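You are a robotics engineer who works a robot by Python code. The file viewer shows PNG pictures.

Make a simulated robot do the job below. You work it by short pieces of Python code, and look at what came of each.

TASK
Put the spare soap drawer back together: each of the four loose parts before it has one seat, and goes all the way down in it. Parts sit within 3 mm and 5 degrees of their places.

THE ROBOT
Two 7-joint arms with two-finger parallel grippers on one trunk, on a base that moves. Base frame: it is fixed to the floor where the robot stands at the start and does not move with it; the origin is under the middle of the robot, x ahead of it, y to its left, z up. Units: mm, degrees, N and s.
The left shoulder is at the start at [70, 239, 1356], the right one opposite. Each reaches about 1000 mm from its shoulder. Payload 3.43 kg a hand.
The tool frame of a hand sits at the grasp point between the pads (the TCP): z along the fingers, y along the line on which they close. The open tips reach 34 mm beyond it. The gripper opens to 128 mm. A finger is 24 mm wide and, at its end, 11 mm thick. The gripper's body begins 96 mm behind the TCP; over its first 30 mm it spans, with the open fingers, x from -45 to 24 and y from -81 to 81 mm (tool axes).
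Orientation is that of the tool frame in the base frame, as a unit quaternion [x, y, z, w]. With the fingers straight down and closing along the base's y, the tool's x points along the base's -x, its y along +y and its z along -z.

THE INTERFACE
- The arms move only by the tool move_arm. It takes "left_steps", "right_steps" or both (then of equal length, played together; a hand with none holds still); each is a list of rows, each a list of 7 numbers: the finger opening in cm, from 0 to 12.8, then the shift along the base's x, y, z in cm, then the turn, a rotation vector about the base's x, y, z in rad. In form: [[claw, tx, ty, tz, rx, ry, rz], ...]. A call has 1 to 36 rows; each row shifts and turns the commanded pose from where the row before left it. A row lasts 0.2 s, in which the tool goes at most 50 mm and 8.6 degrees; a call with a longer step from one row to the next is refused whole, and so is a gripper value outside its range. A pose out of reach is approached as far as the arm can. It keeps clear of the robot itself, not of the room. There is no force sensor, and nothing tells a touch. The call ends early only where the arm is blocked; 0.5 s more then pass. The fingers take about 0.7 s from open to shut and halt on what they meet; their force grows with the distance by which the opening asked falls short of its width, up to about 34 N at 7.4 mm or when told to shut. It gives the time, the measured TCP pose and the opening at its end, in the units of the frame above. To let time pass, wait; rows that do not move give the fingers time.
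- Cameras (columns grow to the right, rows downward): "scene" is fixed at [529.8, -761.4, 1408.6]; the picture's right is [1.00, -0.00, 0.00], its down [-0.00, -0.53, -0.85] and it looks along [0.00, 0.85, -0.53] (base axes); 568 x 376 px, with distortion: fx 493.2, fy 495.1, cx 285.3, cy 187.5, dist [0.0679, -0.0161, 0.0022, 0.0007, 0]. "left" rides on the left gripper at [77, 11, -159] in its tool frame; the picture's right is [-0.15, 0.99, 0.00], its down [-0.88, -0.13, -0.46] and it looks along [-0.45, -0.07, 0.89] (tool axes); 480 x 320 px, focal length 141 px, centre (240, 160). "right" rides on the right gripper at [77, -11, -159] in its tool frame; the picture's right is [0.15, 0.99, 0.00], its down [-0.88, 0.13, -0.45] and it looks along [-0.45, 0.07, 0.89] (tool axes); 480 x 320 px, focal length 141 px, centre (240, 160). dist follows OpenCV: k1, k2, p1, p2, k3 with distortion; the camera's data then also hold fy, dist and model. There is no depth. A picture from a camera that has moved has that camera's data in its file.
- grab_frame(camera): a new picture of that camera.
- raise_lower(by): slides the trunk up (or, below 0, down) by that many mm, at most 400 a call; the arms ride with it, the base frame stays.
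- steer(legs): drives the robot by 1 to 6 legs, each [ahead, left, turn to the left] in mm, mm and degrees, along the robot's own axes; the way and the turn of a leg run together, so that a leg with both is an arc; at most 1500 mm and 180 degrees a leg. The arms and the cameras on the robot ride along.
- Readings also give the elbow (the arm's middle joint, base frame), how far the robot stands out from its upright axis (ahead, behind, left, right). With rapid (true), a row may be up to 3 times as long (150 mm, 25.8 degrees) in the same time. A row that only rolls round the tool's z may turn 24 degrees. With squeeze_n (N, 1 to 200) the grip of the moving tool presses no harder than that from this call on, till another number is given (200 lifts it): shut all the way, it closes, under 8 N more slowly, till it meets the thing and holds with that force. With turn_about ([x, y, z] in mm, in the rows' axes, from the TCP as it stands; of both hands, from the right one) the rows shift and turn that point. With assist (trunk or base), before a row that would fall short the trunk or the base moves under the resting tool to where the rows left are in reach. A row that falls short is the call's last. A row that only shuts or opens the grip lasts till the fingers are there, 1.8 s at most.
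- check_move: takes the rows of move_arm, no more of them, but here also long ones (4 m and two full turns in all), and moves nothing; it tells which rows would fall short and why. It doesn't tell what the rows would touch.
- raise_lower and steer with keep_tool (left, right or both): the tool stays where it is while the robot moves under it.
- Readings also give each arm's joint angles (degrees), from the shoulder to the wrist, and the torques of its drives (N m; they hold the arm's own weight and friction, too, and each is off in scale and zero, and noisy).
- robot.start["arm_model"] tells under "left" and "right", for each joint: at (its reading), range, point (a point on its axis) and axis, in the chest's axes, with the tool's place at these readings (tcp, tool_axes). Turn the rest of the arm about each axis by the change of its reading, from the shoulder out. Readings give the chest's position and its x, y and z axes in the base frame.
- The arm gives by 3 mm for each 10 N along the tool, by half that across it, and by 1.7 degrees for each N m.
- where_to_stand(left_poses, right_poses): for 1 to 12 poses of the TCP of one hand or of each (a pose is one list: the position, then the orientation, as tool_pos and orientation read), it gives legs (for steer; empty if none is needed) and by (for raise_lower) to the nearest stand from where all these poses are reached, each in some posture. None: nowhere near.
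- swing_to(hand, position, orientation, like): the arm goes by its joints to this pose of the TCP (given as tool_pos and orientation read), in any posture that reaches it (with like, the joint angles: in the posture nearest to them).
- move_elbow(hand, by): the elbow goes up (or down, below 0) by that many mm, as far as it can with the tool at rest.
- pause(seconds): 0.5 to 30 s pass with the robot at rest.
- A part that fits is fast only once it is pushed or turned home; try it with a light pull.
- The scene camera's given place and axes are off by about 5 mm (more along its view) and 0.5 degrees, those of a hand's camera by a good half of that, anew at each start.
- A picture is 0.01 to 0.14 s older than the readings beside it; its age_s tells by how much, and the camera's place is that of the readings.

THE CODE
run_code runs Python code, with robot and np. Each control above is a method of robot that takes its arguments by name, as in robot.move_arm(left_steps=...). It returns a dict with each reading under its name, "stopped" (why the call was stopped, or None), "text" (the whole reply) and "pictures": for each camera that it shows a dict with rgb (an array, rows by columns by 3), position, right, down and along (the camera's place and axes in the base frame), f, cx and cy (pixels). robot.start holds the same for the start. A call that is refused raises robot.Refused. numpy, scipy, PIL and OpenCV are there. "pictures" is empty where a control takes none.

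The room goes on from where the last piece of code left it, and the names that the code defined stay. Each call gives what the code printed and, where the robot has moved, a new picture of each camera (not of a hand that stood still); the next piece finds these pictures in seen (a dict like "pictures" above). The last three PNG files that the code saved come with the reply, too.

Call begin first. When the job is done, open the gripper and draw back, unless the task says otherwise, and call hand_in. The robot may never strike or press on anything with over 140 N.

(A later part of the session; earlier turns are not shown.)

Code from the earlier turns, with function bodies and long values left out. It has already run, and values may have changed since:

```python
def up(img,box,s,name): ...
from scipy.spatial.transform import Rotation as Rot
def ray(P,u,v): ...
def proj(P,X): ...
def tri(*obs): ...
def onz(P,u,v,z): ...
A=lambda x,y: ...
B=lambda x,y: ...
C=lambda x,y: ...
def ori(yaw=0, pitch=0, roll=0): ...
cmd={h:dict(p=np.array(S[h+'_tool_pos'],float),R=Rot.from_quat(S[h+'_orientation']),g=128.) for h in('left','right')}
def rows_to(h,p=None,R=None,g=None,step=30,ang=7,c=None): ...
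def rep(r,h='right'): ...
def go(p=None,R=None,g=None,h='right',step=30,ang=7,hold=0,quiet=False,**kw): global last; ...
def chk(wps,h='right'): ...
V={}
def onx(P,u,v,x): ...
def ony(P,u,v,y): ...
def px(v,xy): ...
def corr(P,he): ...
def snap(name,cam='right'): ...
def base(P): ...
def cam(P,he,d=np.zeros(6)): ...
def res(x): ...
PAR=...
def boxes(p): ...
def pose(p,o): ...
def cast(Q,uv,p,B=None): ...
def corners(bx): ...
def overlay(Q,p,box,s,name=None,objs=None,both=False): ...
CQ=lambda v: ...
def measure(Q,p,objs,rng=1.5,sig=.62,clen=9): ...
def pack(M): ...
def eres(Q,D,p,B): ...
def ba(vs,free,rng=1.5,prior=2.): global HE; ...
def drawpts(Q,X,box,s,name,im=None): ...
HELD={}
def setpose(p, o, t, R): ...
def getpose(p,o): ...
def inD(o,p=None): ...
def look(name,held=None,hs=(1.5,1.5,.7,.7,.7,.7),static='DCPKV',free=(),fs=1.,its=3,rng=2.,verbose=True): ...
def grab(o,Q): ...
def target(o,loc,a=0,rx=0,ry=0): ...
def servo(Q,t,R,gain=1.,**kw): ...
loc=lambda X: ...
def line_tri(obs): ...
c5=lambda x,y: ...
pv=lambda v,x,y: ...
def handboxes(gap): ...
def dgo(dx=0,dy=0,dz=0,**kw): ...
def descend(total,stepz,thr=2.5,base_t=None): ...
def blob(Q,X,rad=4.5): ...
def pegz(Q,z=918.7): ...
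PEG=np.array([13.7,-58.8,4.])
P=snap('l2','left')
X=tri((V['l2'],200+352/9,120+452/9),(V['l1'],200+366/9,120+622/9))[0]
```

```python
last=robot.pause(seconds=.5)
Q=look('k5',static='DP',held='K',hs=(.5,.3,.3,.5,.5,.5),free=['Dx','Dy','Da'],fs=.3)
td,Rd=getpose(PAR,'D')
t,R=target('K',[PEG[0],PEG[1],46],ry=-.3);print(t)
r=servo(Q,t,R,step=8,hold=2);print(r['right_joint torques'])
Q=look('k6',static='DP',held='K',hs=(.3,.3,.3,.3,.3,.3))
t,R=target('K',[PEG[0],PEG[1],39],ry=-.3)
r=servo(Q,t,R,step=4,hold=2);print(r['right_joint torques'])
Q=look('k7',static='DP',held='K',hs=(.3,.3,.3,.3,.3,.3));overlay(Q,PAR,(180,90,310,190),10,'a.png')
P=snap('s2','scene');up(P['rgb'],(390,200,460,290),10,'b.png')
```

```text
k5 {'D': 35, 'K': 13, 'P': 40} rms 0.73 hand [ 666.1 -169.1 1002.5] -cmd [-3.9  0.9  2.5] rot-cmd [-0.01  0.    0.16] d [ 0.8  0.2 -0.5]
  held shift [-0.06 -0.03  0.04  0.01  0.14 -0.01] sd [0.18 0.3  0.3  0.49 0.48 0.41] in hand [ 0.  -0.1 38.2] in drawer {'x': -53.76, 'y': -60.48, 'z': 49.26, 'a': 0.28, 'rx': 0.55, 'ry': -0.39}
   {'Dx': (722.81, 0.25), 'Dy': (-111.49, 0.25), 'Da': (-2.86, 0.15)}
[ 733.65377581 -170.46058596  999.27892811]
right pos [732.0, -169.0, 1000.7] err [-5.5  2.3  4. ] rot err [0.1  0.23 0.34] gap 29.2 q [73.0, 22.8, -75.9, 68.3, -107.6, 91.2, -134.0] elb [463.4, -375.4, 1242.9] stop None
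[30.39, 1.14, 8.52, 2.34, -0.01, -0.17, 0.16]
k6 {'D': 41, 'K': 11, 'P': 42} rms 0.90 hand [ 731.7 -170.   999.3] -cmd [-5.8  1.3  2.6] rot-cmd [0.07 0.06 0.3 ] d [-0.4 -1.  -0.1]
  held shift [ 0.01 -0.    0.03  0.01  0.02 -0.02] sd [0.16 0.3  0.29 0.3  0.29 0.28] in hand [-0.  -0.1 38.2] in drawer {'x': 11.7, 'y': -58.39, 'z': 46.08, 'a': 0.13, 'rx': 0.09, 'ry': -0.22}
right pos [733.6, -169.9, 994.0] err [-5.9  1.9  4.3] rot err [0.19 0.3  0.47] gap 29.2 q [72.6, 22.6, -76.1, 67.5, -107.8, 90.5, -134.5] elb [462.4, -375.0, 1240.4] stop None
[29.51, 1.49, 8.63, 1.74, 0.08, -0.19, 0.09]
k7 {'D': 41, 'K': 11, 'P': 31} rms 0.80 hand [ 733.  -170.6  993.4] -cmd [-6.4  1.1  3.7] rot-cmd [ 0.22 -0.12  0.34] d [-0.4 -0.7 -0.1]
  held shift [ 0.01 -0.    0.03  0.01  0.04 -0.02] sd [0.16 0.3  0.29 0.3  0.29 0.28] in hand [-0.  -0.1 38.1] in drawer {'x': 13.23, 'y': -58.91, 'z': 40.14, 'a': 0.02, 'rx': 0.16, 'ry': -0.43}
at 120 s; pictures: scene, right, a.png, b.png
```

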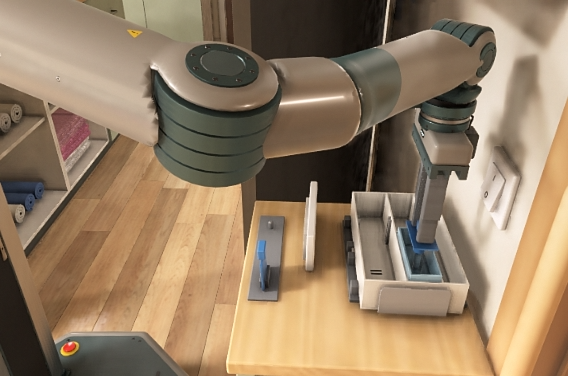

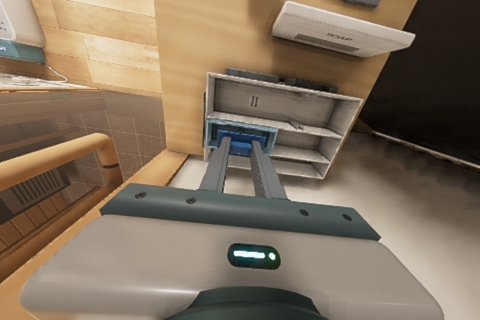

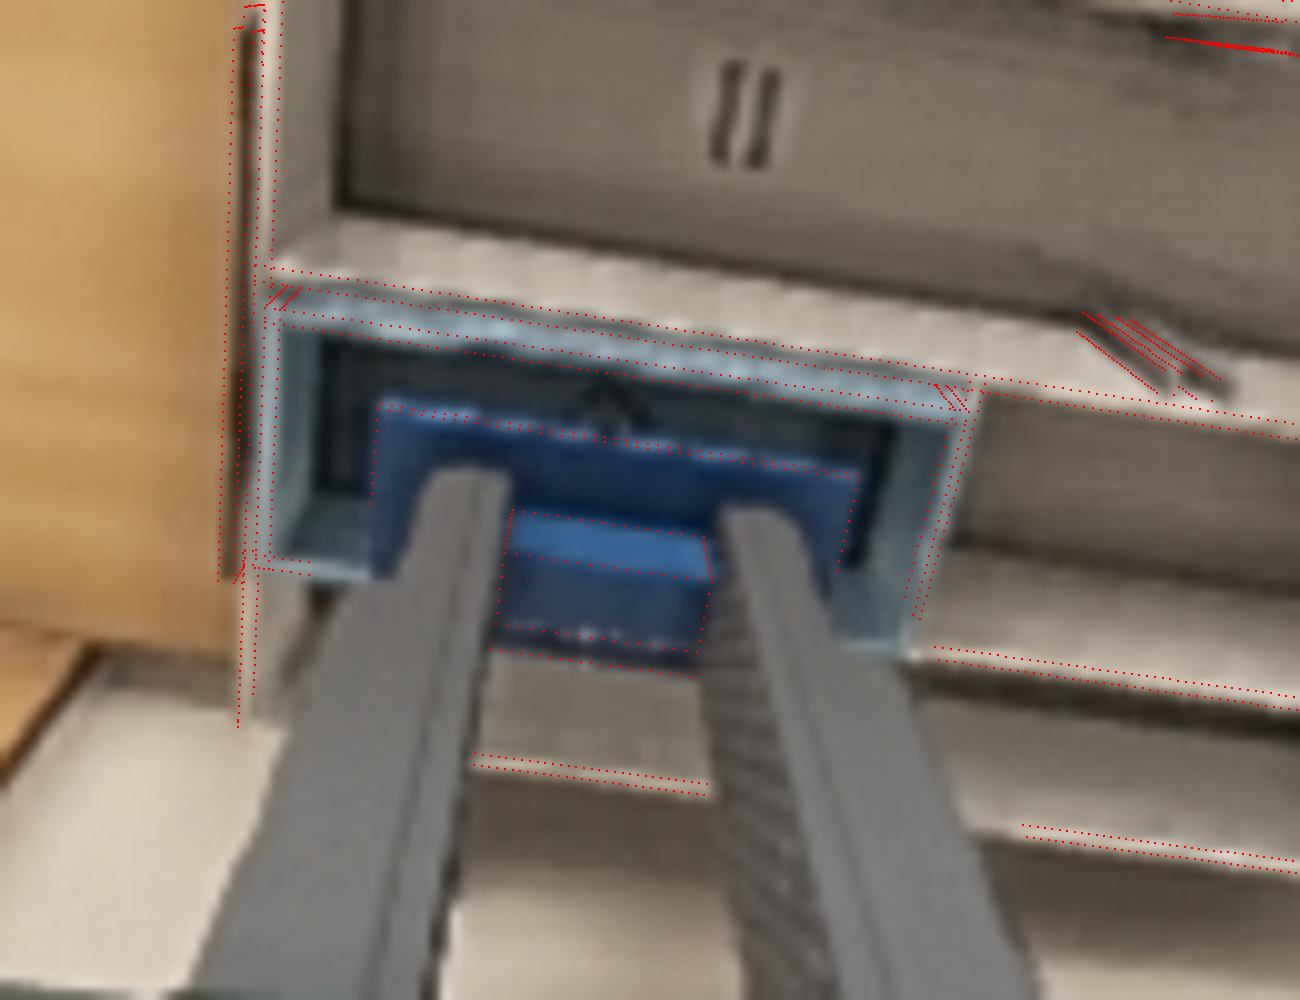

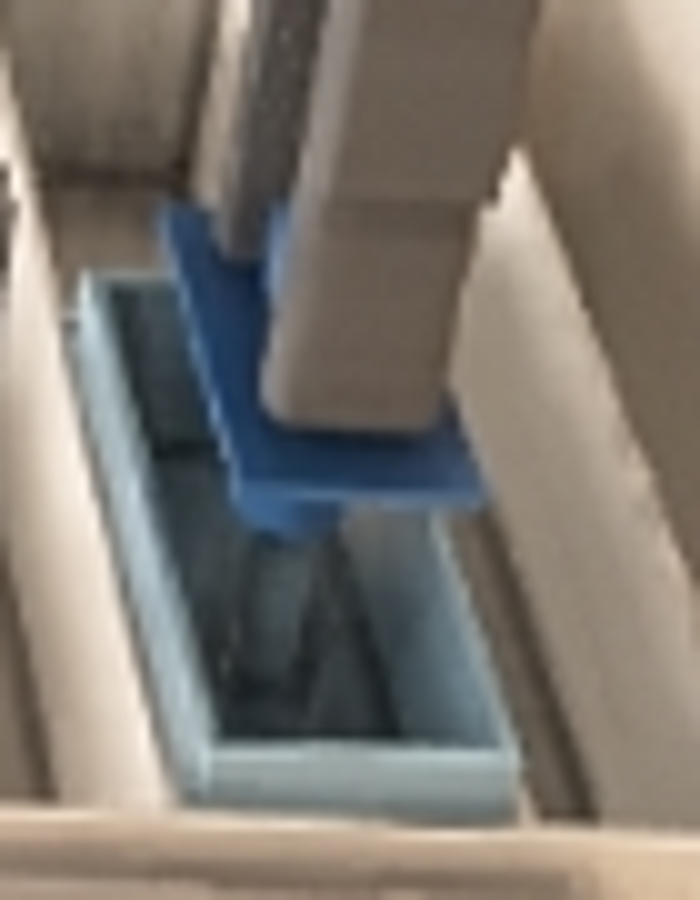

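```python
dgo(.2,0,0)
c=descend(12,1.5,thr=2.2)
Q=look('k8',static='DP',held='K',hs=(.5,.3,1,.7,.7,.5));overlay(Q,PAR,(180,90,310,190),10,'a.png')
P=snap('s2','scene');up(P['rgb'],(390,200,460,290),10,'b.png')
```

```text
cmd [ 739.7 -171.8  989.7] err [-5.8  1.7  4. ] gap 29.2 tq [30.03, 1.16, 8.76, 2.19, 0.08, -0.05, 0.11]
cmd [ 739.7 -171.8  988.2] err [-4.7  0.9  3.1] gap 29.2 tq [29.39, 0.93, 8.44, 1.87, -0.03, -0.17, 0.11]
cmd [ 739.7 -171.8  986.7] err [-4.6  1.6  2.9] gap 29.2 tq [29.49, 1.82, 8.55, 2.4, 0.0, -0.17, 0.16]
cmd [ 739.7 -171.8  985.2] err [-6.   2.5  3.8] gap 29.2 tq [29.37, 1.0, 8.53, 2.17, -0.01, -0.16, 0.15]
cmd [ 739.7 -171.8  983.7] err [-4.7  3.3  3.8] gap 29.2 tq [29.39, 0.9, 8.55, 1.91, -0.03, -0.17, 0.13]
cmd [ 739.7 -171.8  982.2] err [-4.4  1.2  3. ] gap 29.2 tq [29.57, 0.95, 8.46, 1.96, 0.02, -0.19, 0.09]
cmd [ 739.7 -171.8  980.7] err [-3.9  1.3  2.4] gap 29.2 tq [29.41, 1.19, 8.55, 1.76, -0.03, -0.25, 0.1]
cmd [ 739.7 -171.8  979.2] err [-4.8  2.6  4.7] gap 29.2 tq [29.61, 1.27, 8.54, 1.65, -0.16, -0.25, 0.1]
cmd [ 739.7 -171.8  977.7] err [-5.3  1.   3.5] gap 29.2 tq [29.87, 2.24, 8.96, 2.27, -0.31, -0.28, 0.16]
no contact
k8 {'D': 50, 'K': 11, 'P': 29} rms 0.99 hand [ 733.5 -171.1  980.6] -cmd [-6.2  0.6  2.9] rot-cmd [ 0.38 -0.34 -0.15] d [-0.8 -0.5  0.5]
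  held shift [-0.1  -0.17  0.23 -0.04  0.05  0.03] sd [0.31 0.32 0.84 0.68 0.61 0.41] in hand [ 0.1 -0.2 37.9] in drawer {'x': 13.73, 'y': -59.46, 'z': 27.61, 'a': -0.44, 'rx': 0.3, 'ry': -0.59}
at 126 s; pictures: scene, right, a.png, b.png
```

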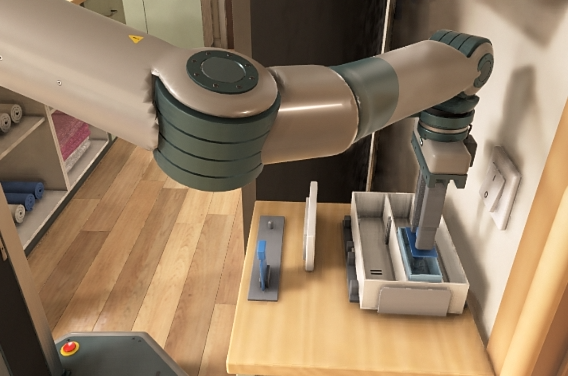

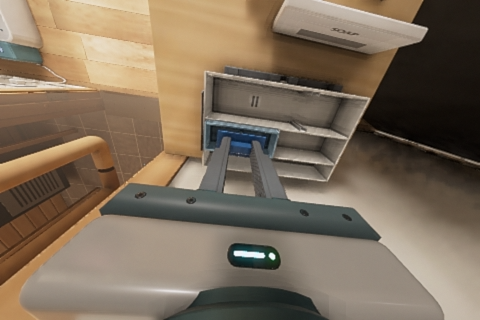

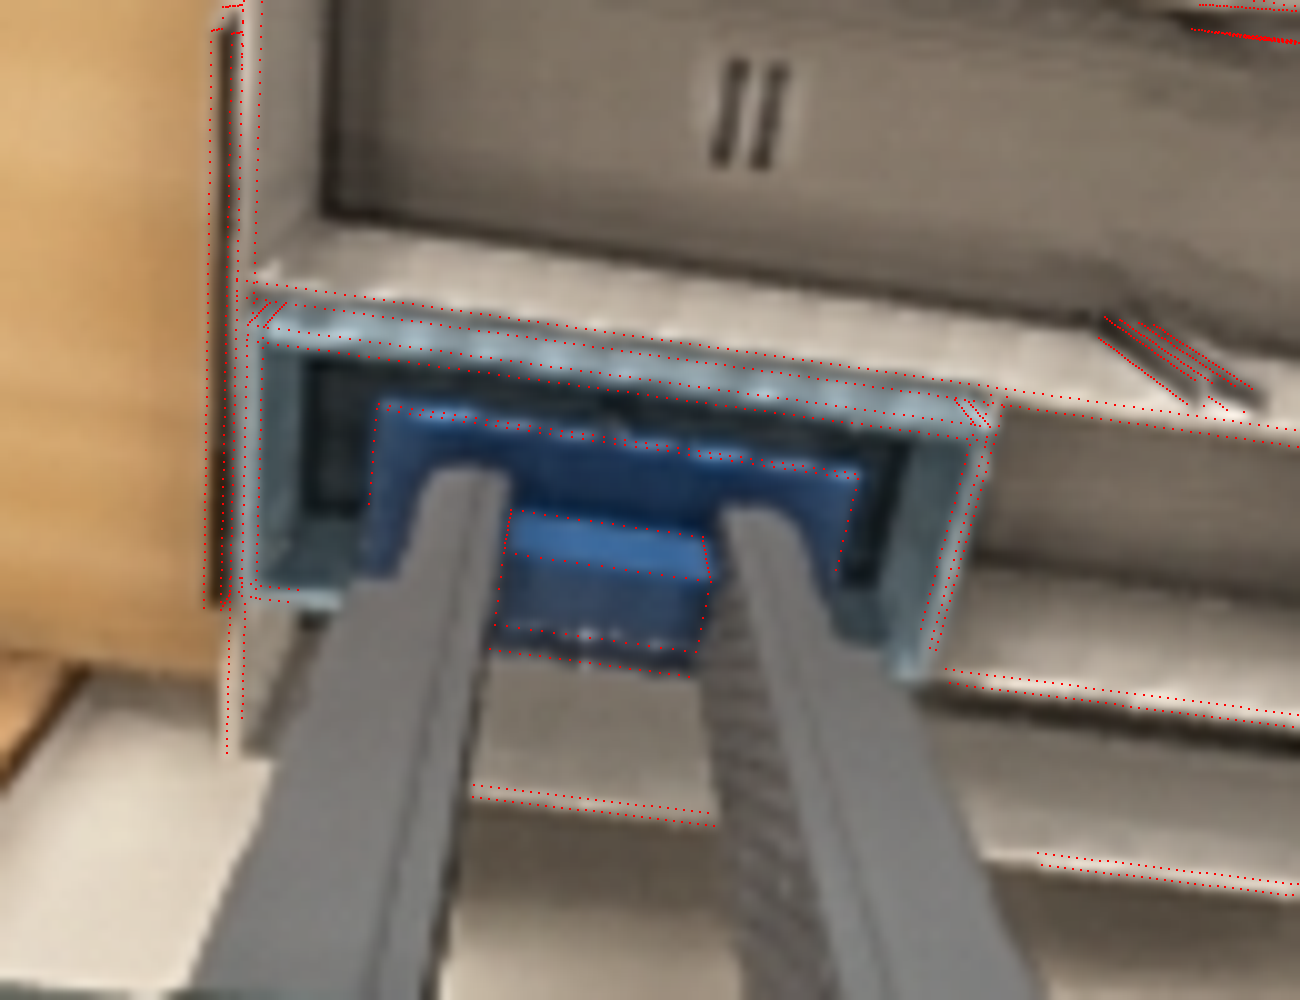

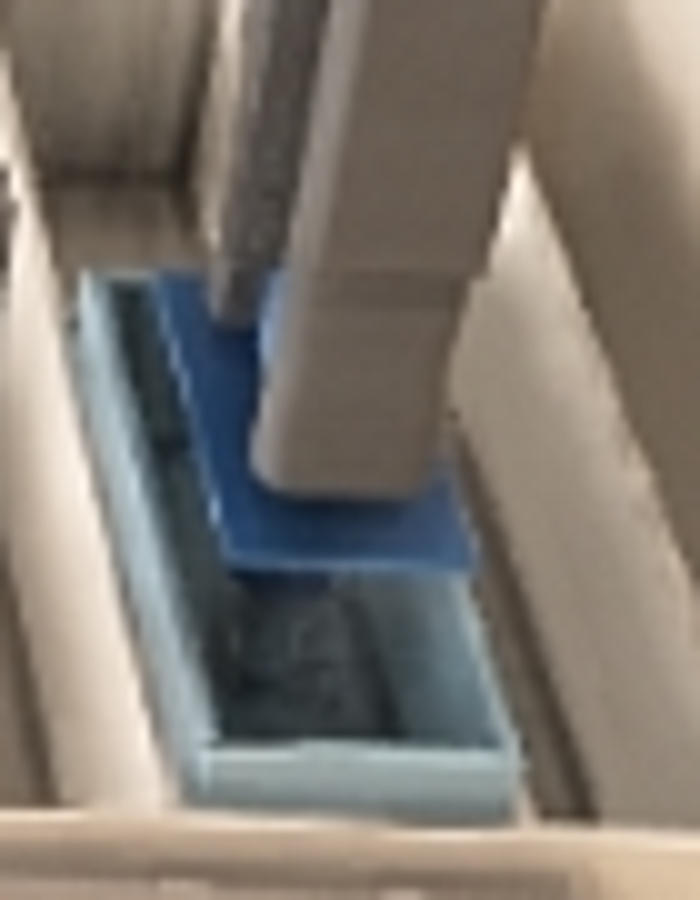

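```python
dgo(0,.3,0)
c=descend(14,3.5,thr=2.2)
if c is None: c=descend(12,1.2,thr=2.2)
Q=look('k9',static='DP',held='K',hs=(.5,.3,1,.7,.7,.5));overlay(Q,PAR,(180,90,310,190),10,'a.png')
P=snap('s2','scene');up(P['rgb'],(390,200,460,290),10,'b.png')
```

```text
cmd [ 739.7 -171.5  977.7] err [-5.3  0.6  3.5] gap 29.2 tq [30.7, 1.84, 8.82, 1.83, -0.26, -0.25, 0.12]
cmd [ 739.7 -171.5  974.2] err [-4.6  2.5  4.4] gap 29.2 tq [29.67, 2.02, 8.75, 1.92, -0.07, -0.35, 0.09]
cmd [ 739.7 -171.5  970.7] err [-5.8  1.3  2.9] gap 29.2 tq [29.56, 1.5, 8.42, 1.92, -0.26, -0.3, 0.13]
cmd [ 739.7 -171.5  967.2] err [-5.   1.6  2.7] gap 29.2 tq [29.62, 0.87, 8.37, 1.98, -0.12, -0.39, 0.17]
cmd [ 739.7 -171.5  963.7] err [-4.7  1.2  3.5] gap 29.2 tq [29.61, 1.05, 8.63, 1.84, -0.09, -0.39, 0.09]
no contact
cmd [ 739.7 -171.5  962.5] err [-4.7  2.5  1.8] gap 29.2 tq [29.6, 0.6, 8.63, 2.22, -0.08, -0.5, 0.14]
cmd [ 739.7 -171.5  961.3] err [-5.9  1.4  2. ] gap 29.2 tq [29.76, 1.5, 8.66, 1.99, -0.13, -0.44, 0.09]
cmd [ 739.7 -171.5  960.1] err [-4.5  1.5  2.9] gap 29.2 tq [29.55, 1.38, 8.56, 1.71, -0.19, -0.35, 0.09]
cmd [ 739.7 -171.5  958.9] err [-4.1  1.3  1.7] gap 29.2 tq [29.49, 1.45, 8.47, 1.72, -0.23, -0.28, 0.1]
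cmd [ 739.7 -171.5  957.7] err [-4.1  1.8  3.2] gap 29.2 tq [29.22, 1.45, 8.16, 1.71, -0.23, -0.26, 0.11]
cmd [ 739.7 -171.5  956.5] err [-4.1  1.8  4.4] gap 29.2 tq [27.87, 1.51, 7.85, 1.56, -0.27, -0.33, 0.11]
cmd [ 739.7 -171.5  955.3] err [-4.1  2.   5.5] gap 29.2 tq [26.37, 1.21, 7.27, 1.38, -0.07, -0.66, 0.09]
contact after 8.4
k9 {'D': 56, 'K': 7, 'P': 28} rms 1.28 hand [ 734.2 -170.9  959.7] -cmd [-5.5  0.6  4.4] rot-cmd [ 0.57 -0.29 -0.12] d [-0.8 -1.5 -0.8]
  held shift [ 0.04 -0.01  0.17  0.02  0.22 -0.01] sd [0.33 0.25 0.82 0.69 0.67 0.47] in hand [ 0.  -0.3 37.7] in drawer {'x': 14.48, 'y': -59.06, 'z': 6.87, 'a': -0.42, 'rx': 0.48, 'ry': -0.31}
at 133 s; pictures: scene, right, a.png, b.png
```

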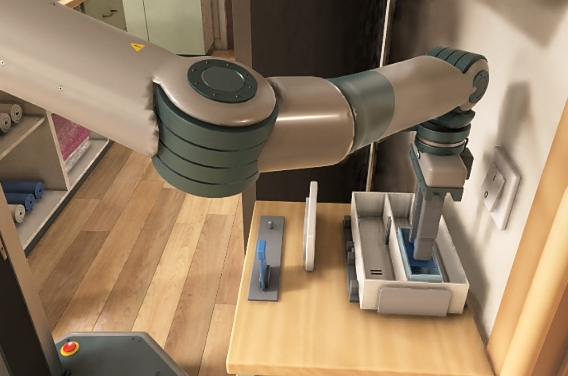

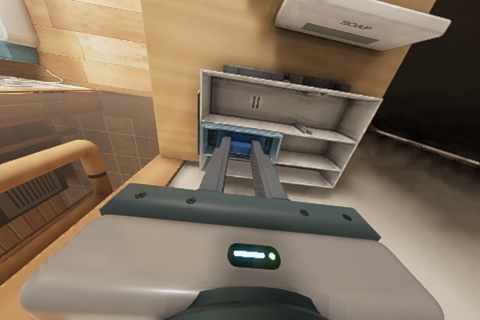

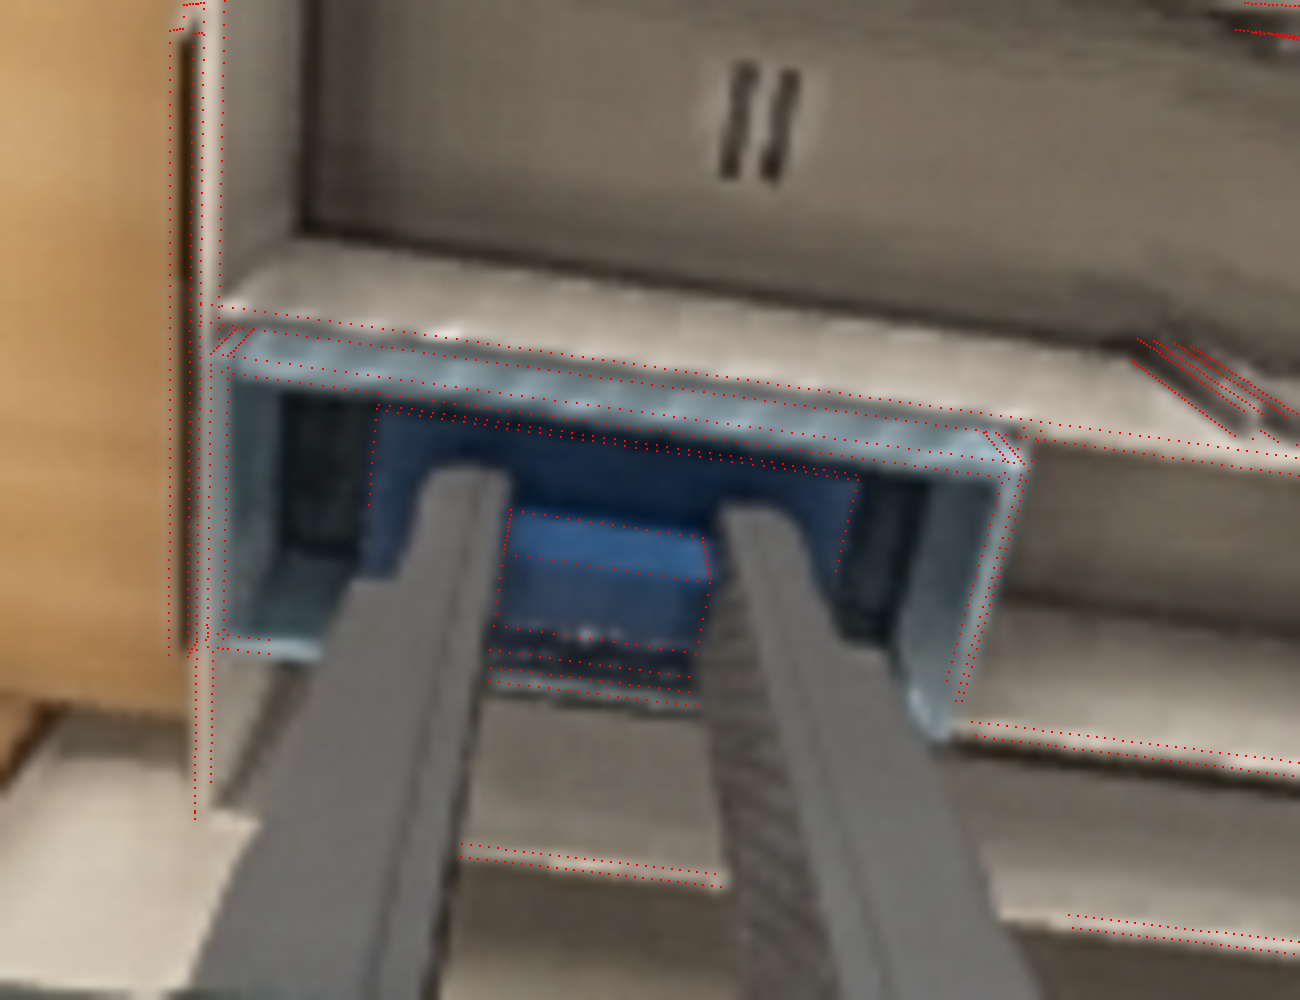

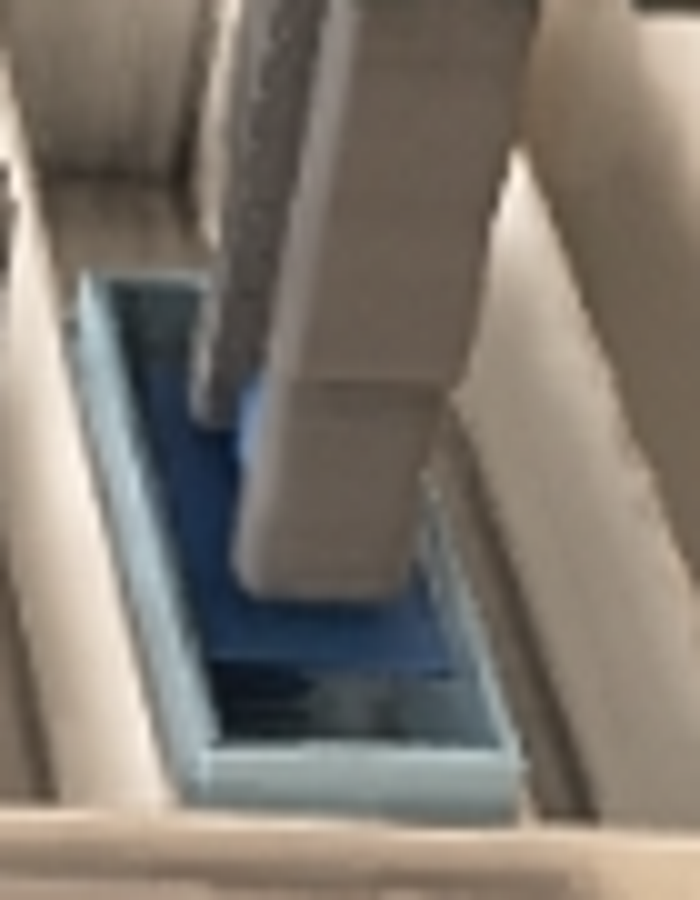

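```python
dgo(-.5,0,1.5)
r=go(g=46,hold=3)
r=go(cmd['right']['p']+[0,0,32],step=8,hold=1)
r=go(cmd['right']['p']+[-30,0,8],g=100,step=10,hold=3)
Q=look('k10',static='DPK',free=['Kx','Ky','Kz','Ka'],fs=1.);print(inD('K'));overlay(Q,PAR,(170,90,320,190),9,'a.png')
div=np.array([PAR['Vx'],PAR['Vy'],PAR['Vz']]);print(div,PAR['Va'],PAR['Vry'])
chk([([600,-165,1000],ori(0)),([560,-161,1000],ori(-90+PAR['Va'])),([491,-161,1000],ori(-90+PAR['Va'])),([491,-161,944],ori(-90+PAR['Va']))])
```

```text
cmd [ 739.2 -171.5  956.8] err [-3.8  2.   4. ] gap 29.2 tq [27.09, 1.82, 7.65, 2.36, 0.1, -0.11, 0.17]
right pos [733.7, -170.1, 959.0] err [-5.5  1.4  2.2] rot err [ 0.28 -0.27  0.01] gap 46.0 q [70.5, 21.9, -77.1, 65.5, -109.2, 87.3, -134.9] elb [459.0, -369.2, 1223.5] stop None
right pos [733.9, -170.3, 991.9] err [-5.3  1.2  3.1] rot err [ 0.28 -0.27  0.01] gap 46.0 q [72.6, 22.8, -76.5, 68.0, -107.9, 89.9, -133.6] elb [462.0, -375.9, 1239.5] stop None
right pos [704.4, -170.9, 999.7] err [-4.8  0.6  2.9] rot err [ 0.28 -0.27  0.01] gap 100.0 q [72.0, 26.1, -76.4, 76.7, -107.5, 91.4, -128.5] elb [450.9, -399.6, 1237.3] stop None
k10 {'D': 43, 'K': 4, 'P': 37} rms 1.10 hand [ 703.2 -170.1  998.8] -cmd [-6.   1.4  2.1] rot-cmd [ 0.29 -0.38 -0.18] d [-0.8  0.1 -0.1]
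   {'Kx': (734.41, 0.55), 'Ky': (-171.2, 1.0), 'Kz': (922.06, 0.92), 'Ka': (-3.39, 0.89)}
{'x': 14.56, 'y': -59.06, 'z': 6.96, 'a': -0.53, 'rx': 0.48, 'ry': -0.31}
[ 491.26981897 -160.98904842  906.13963144] -2.8655681220643507 -3.3261266841465713
every row is in reach
at 138 s; pictures: scene, right, a.png
```

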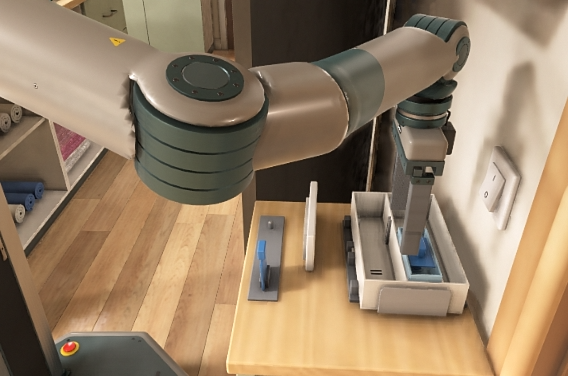

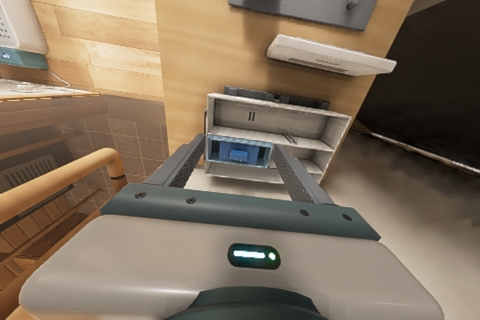

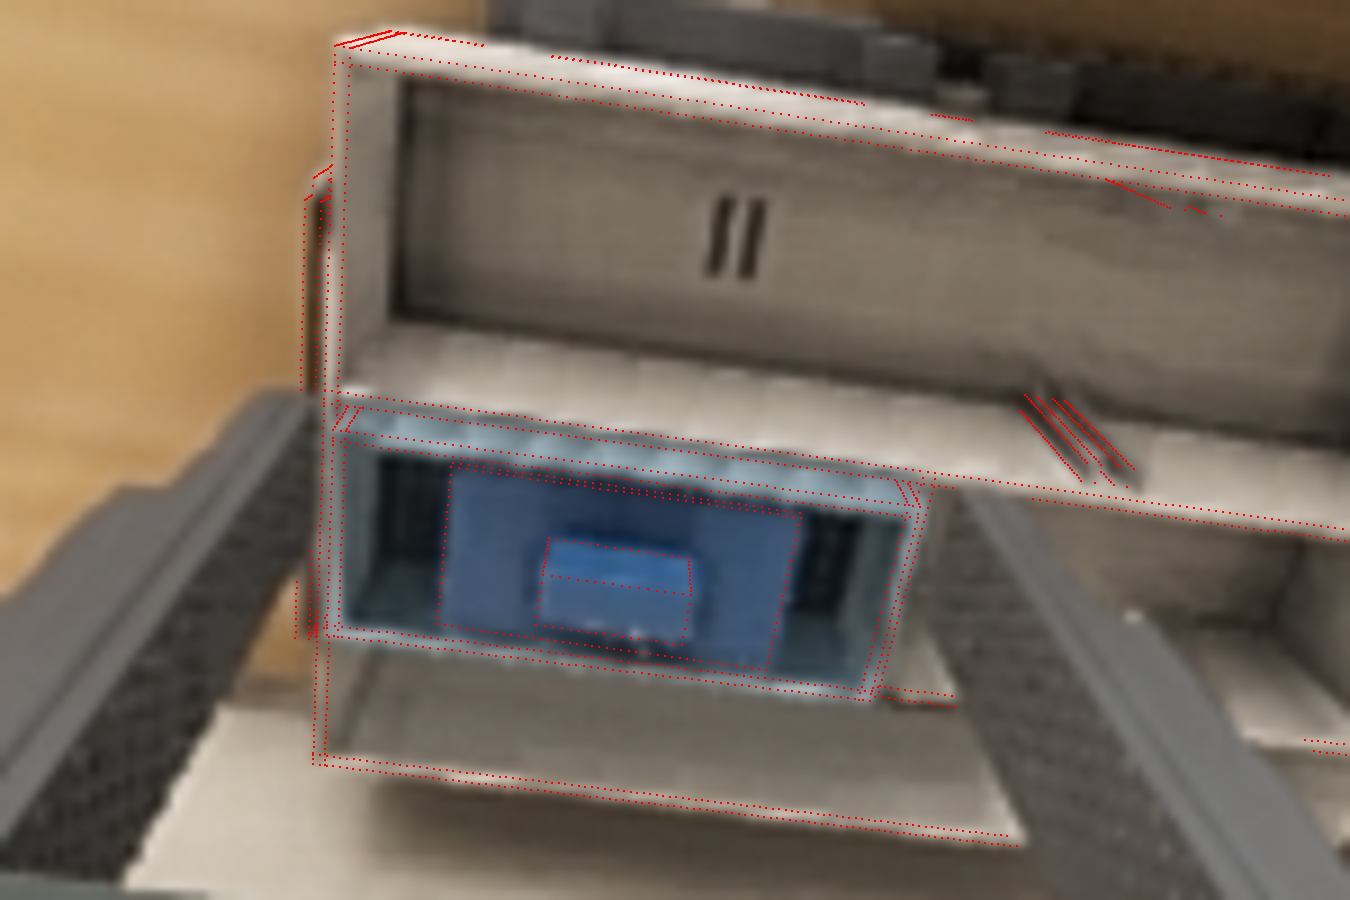

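```python
OFF=np.array([-5.,1.5,2.5])
r=go([600,-165,1000],ori(0),g=50,quiet=True)
r=go([560,-161,1000],ori(-90+PAR['Va']),quiet=True)
r=go(np.array([494,-161,1000])-OFF,quiet=True)
r=go(np.array([494,-161,968])-OFF,step=12,hold=2)
Q=look('v1',static='DPV');overlay(Q,PAR,(180,80,310,190),10,'a.png')
```

```text
right pos [493.3, -161.0, 968.2] err [-5.7  1.5  2.7] rot err [0.  0.  0.6] gap 49.8 q [58.8, 38.1, -74.9, 119.1, -113.7, 97.0, -11.4] elb [380.7, -480.1, 1179.4] stop None
v1 {'D': 104, 'P': 54, 'V': 4} rms 1.36 hand [ 491.9 -160.1  967.6] -cmd [-7.1  2.4  2.1] rot-cmd [0.25 0.23 0.24] d [-0.7 -0.2 -0.3]
at 145 s; pictures: scene, right, a.png
```

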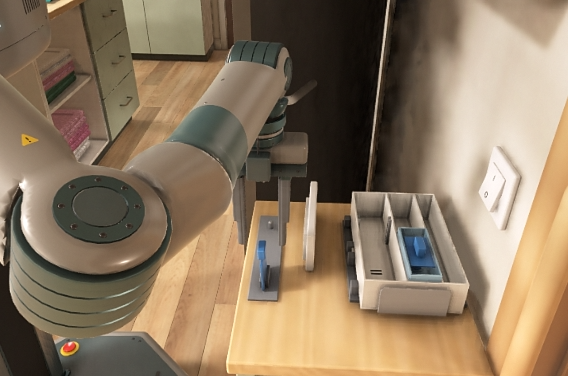

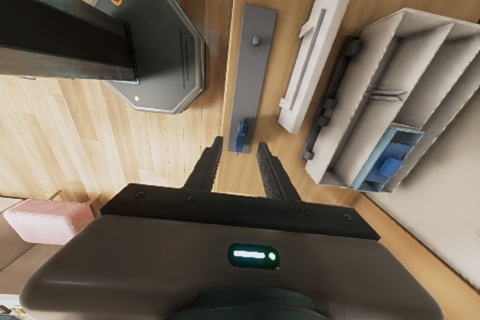

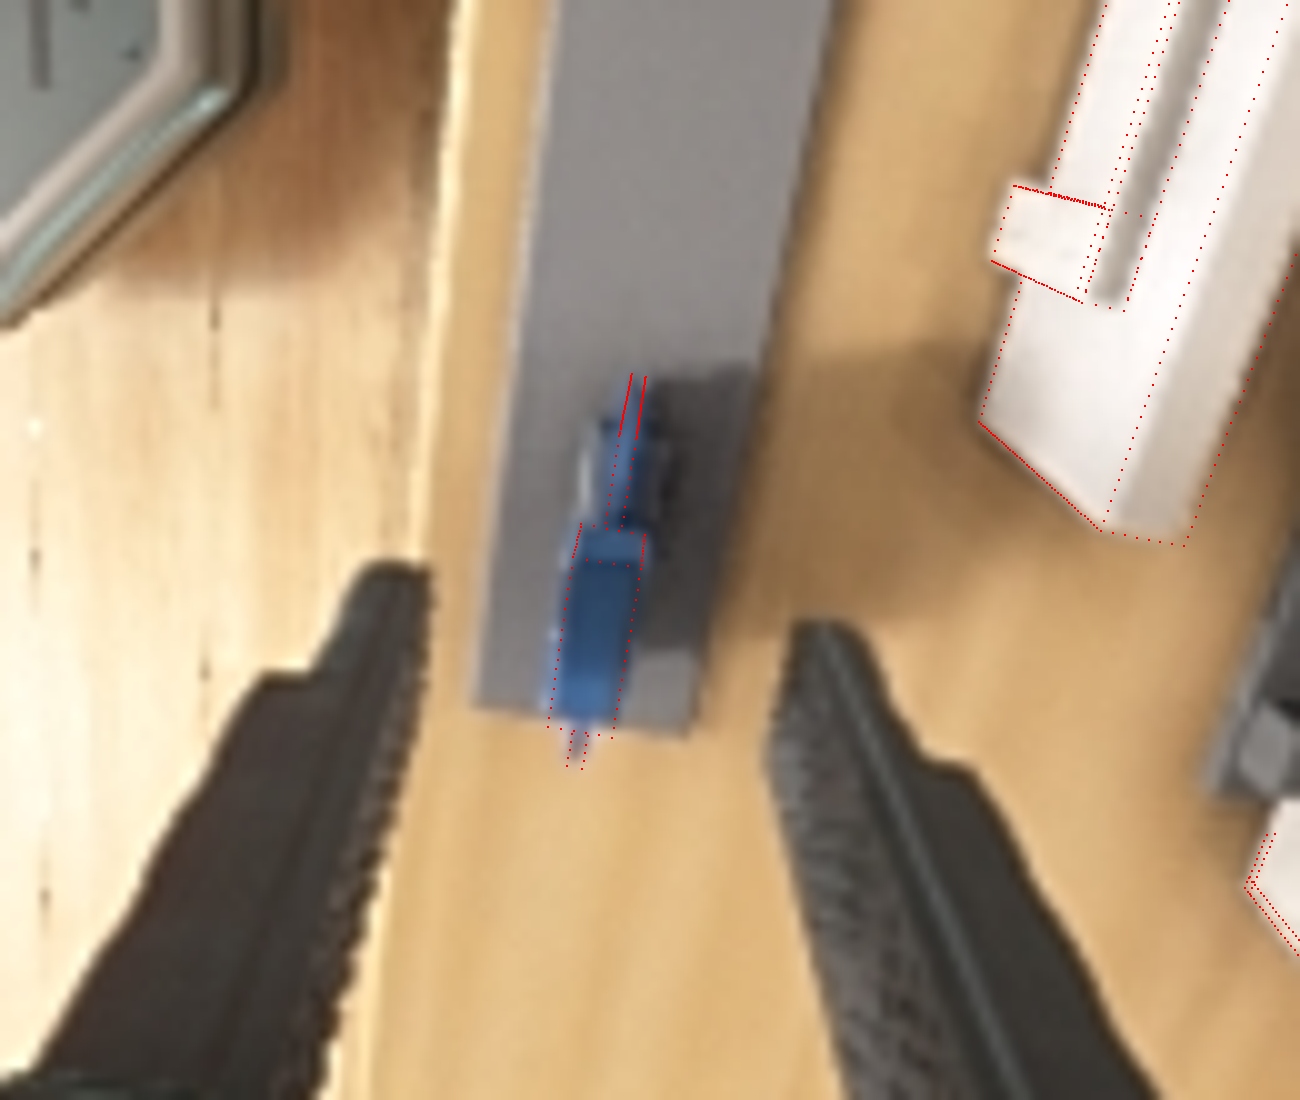

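```python
Rg=ori(-90+PAR['Va'])
r=servo(Q,np.array([494.,-160.7,943.8]),Rg,step=8,hold=2,g=32)
Q=look('v2',static='DPV')
r=go(g=0,squeeze_n=20,hold=4);print(r['right_joint torques'])
setpose(PAR,'V',np.array([Q['t'][0],-160.8,906.2]),Rot.from_euler('z',PAR['Va'],degrees=True));grab('V',Q)
th,Rh=HELD['V'];HELD['V']=(np.array([th[0],0,th[2]]),ori(-90).inv())
for i in range(3): dgo(0,0,5)
r=go(cmd['right']['p']+[0,0,45],step=10,hold=2)
Q=look('v3',static='DP',held='V',hs=(.4,1,.5,.7,.4,.4));overlay(Q,PAR,(200,100,290,190),12,'a.png')
```

```text
right pos [494.4, -161.3, 944.2] err [-6.7  1.8  2.5] rot err [-0.08  0.08  0.18] gap 32.9 q [57.2, 37.9, -76.1, 117.1, -116.3, 95.3, -12.2] elb [372.7, -478.9, 1166.2] stop None
v2 {'D': 80, 'P': 63, 'V': 9} rms 1.56 hand [ 494.5 -161.8  943.6] -cmd [-6.6  1.3  2. ] rot-cmd [0.21 0.23 0.09] d [-0.4 -0.5  0.2]
right pos [494.4, -161.0, 944.4] err [-6.7  2.1  2.7] rot err [0.16 0.15 0.18] gap 11.2 q [57.1, 38.0, -76.0, 117.2, -116.3, 95.1, -12.2] elb [375.7, -479.5, 1165.2] stop None
[20.84, 3.8, 8.82, 3.09, 0.09, -0.11, 0.11]
cmd [ 501.1 -163.1  946.7] err [-5.8  0.5  1.7] gap 11.2 tq [21.02, 3.55, 8.94, 2.95, 0.16, -0.13, 0.12]
cmd [ 501.1 -163.1  951.7] err [-5.4  1.5  3.2] gap 11.1 tq [21.04, 3.5, 8.87, 3.22, 0.12, -0.14, 0.15]
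cmd [ 501.1 -163.1  956.7] err [-6.2  1.3  2.5] gap 11.1 tq [20.64, 3.41, 8.77, 3.07, 0.06, -0.11, 0.17]
right pos [496.1, -160.8, 1004.6] err [-5.   2.3  2.9] rot err [-0.01 -0.16  0.18] gap 11.1 q [61.8, 38.1, -72.9, 120.7, -110.1, 100.1, -9.6] elb [386.0, -478.3, 1193.5] stop None
v3 {'D': 101, 'P': 57, 'V': 5} rms 1.49 hand [ 495.1 -160.5 1003.6] -cmd [-6.1  2.6  1.9] rot-cmd [ 0.25  0.05 -0.03] d [-1.1  0.4  0.1]
  held shift [-0.15 -0.81  0.04  0.05  0.06  0.07] sd [0.3  0.45 0.5  0.68 0.4  0.39] in hand [ 0.2 -0.1 37.4] in drawer {'x': -224.97, 'y': -60.17, 'z': 51.07, 'a': -0.19, 'rx': 0.06, 'ry': -0.12}
at 156 s; pictures: scene, right, a.png
```

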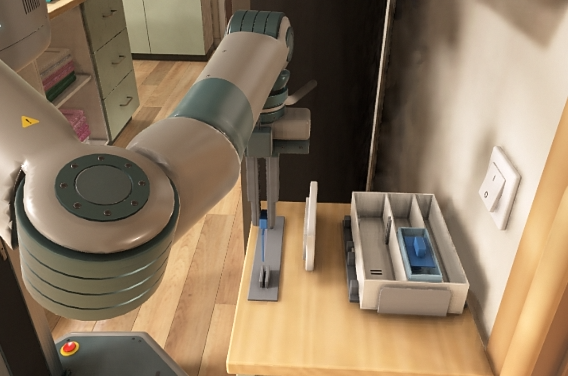

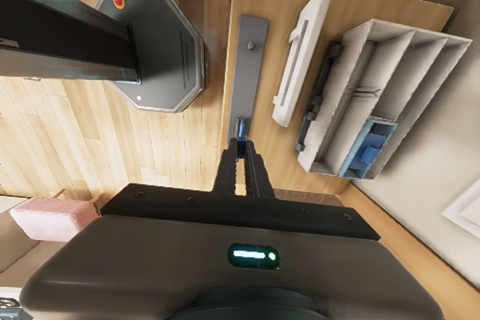

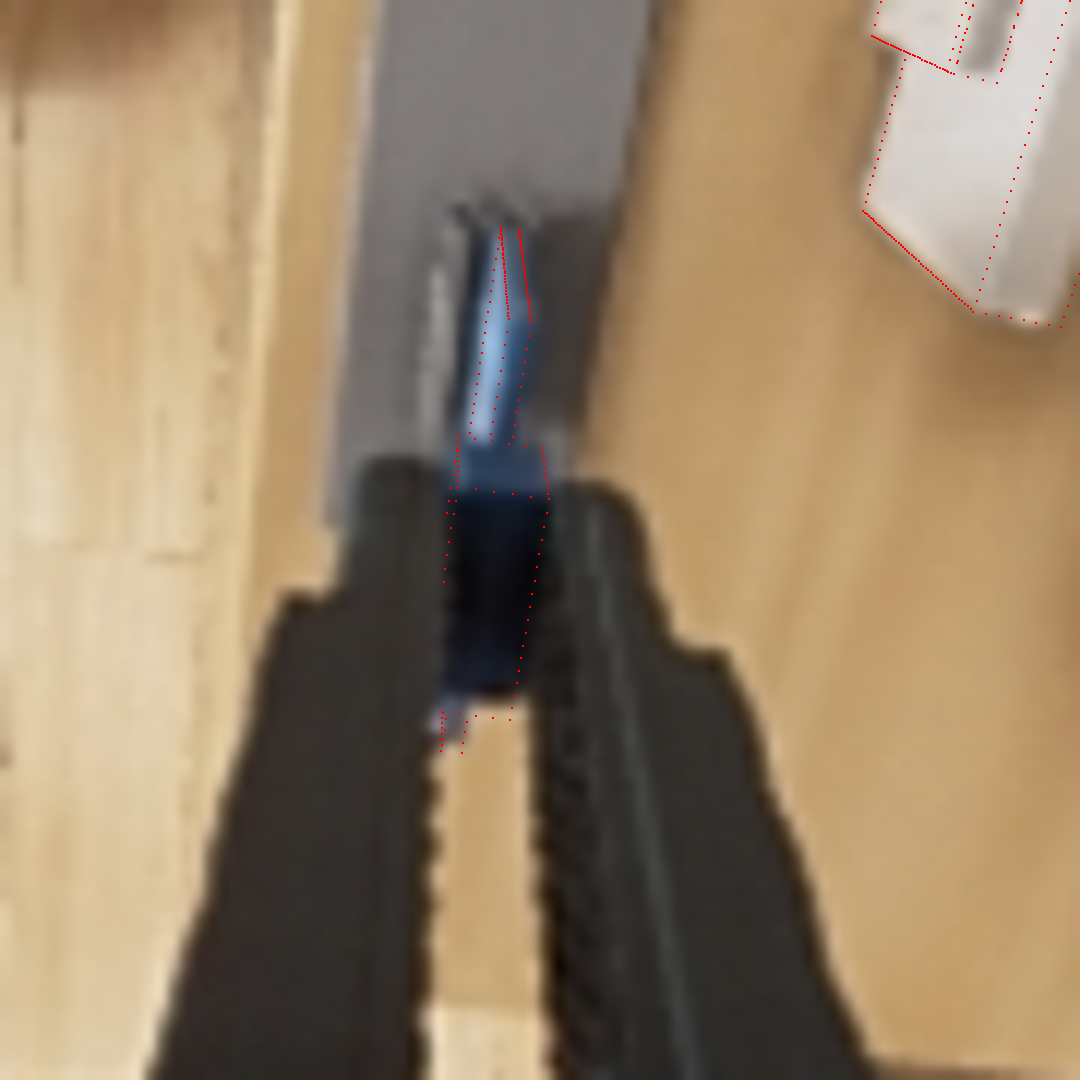

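```python
OFF=np.array([-5.8,1.5,2.5])
th,Rh=HELD['V'];HELD['V']=(np.array([.6,0,37.4]),ori(-90).inv())
slotx=(-PAR['DW']/2+PAR['Dt']+PAR['w1']-PAR['Dt']/2)/2
t,R=target('V',[slotx,PAR['Sy'],53.5+7],a=90);print(t,slotx,(R*ori(PAR['Da']).inv()).as_rotvec())
r=go(np.array([510,-175,1014])-OFF,quiet=True)
r=go(R=R)
r=go(np.array([655,-170,1014])-OFF,step=20)
assert r['right_elbow'][2]<1265
r=go(np.array([660,t[1],1014])-OFF,step=20)
assert r['right_elbow'][2]<1265
r=go(t-OFF,step=8,hold=2);print(r['right_joint torques'])
Q=look('v4',static='DP',held='V',hs=(.4,.3,.3,.3,.5,.3));overlay(Q,PAR,(200,95,290,185),12,'a.png')
P=snap('s4','scene');up(P['rgb'],(340,160,420,260),11,'b.png')
```

```text
[ 682.69008303  -69.03262691 1012.99217097] -42.79450339380307 [ 0.00000000e+00  0.00000000e+00 -7.63278329e-17]
right pos [510.6, -174.7, 1013.7] err [-5.2  1.8  2.2] rot err [0.01 0.23 0.11] gap 11.1 q [69.4, 40.7, -80.3, 118.7, -105.6, 93.8, -101.1] elb [395.2, -495.1, 1237.1] stop None
right pos [654.9, -170.5, 1014.5] err [-5.9  1.   3. ] rot err [0.12 0.11 0.  ] gap 10.9 q [73.6, 31.3, -79.6, 89.5, -104.0, 91.4, -120.5] elb [437.0, -433.7, 1253.9] stop None
right pos [659.9, -68.3, 1014.8] err [-5.9  2.2  3.3] rot err [0.   0.11 0.  ] gap 10.9 q [74.6, 19.5, -80.8, 83.3, -105.0, 92.0, -114.8] elb [470.4, -351.7, 1250.0] stop None
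right pos [682.8, -68.0, 1013.2] err [-5.7  2.5  2.7] rot err [0.01 0.23 0.  ] gap 10.9 q [75.1, 17.8, -80.8, 77.6, -104.8, 91.2, -118.7] elb [475.5, -337.4, 1250.6] stop None
[29.61, -0.07, 9.11, 1.84, 0.0, -0.19, 0.1]
v4 {'D': 35, 'P': 31, 'V': 4} rms 0.68 hand [ 683.   -67.8 1012.3] -cmd [-5.5  2.8  1.8] rot-cmd [ 0.09  0.19 -0.08] d [-0.   0.1 -0. ]
  held shift [ 0.39 -0.01  0.06  0.    0.18 -0.  ] sd [0.41 0.23 0.3  0.3  0.53 0.29] in hand [ 0.2  0.  37.3] in drawer {'x': -42.3, 'y': 41.75, 'z': 59.87, 'a': 89.91, 'rx': 0.07, 'ry': 0.38}
at 165 s; pictures: scene, right, a.png, b.png
```

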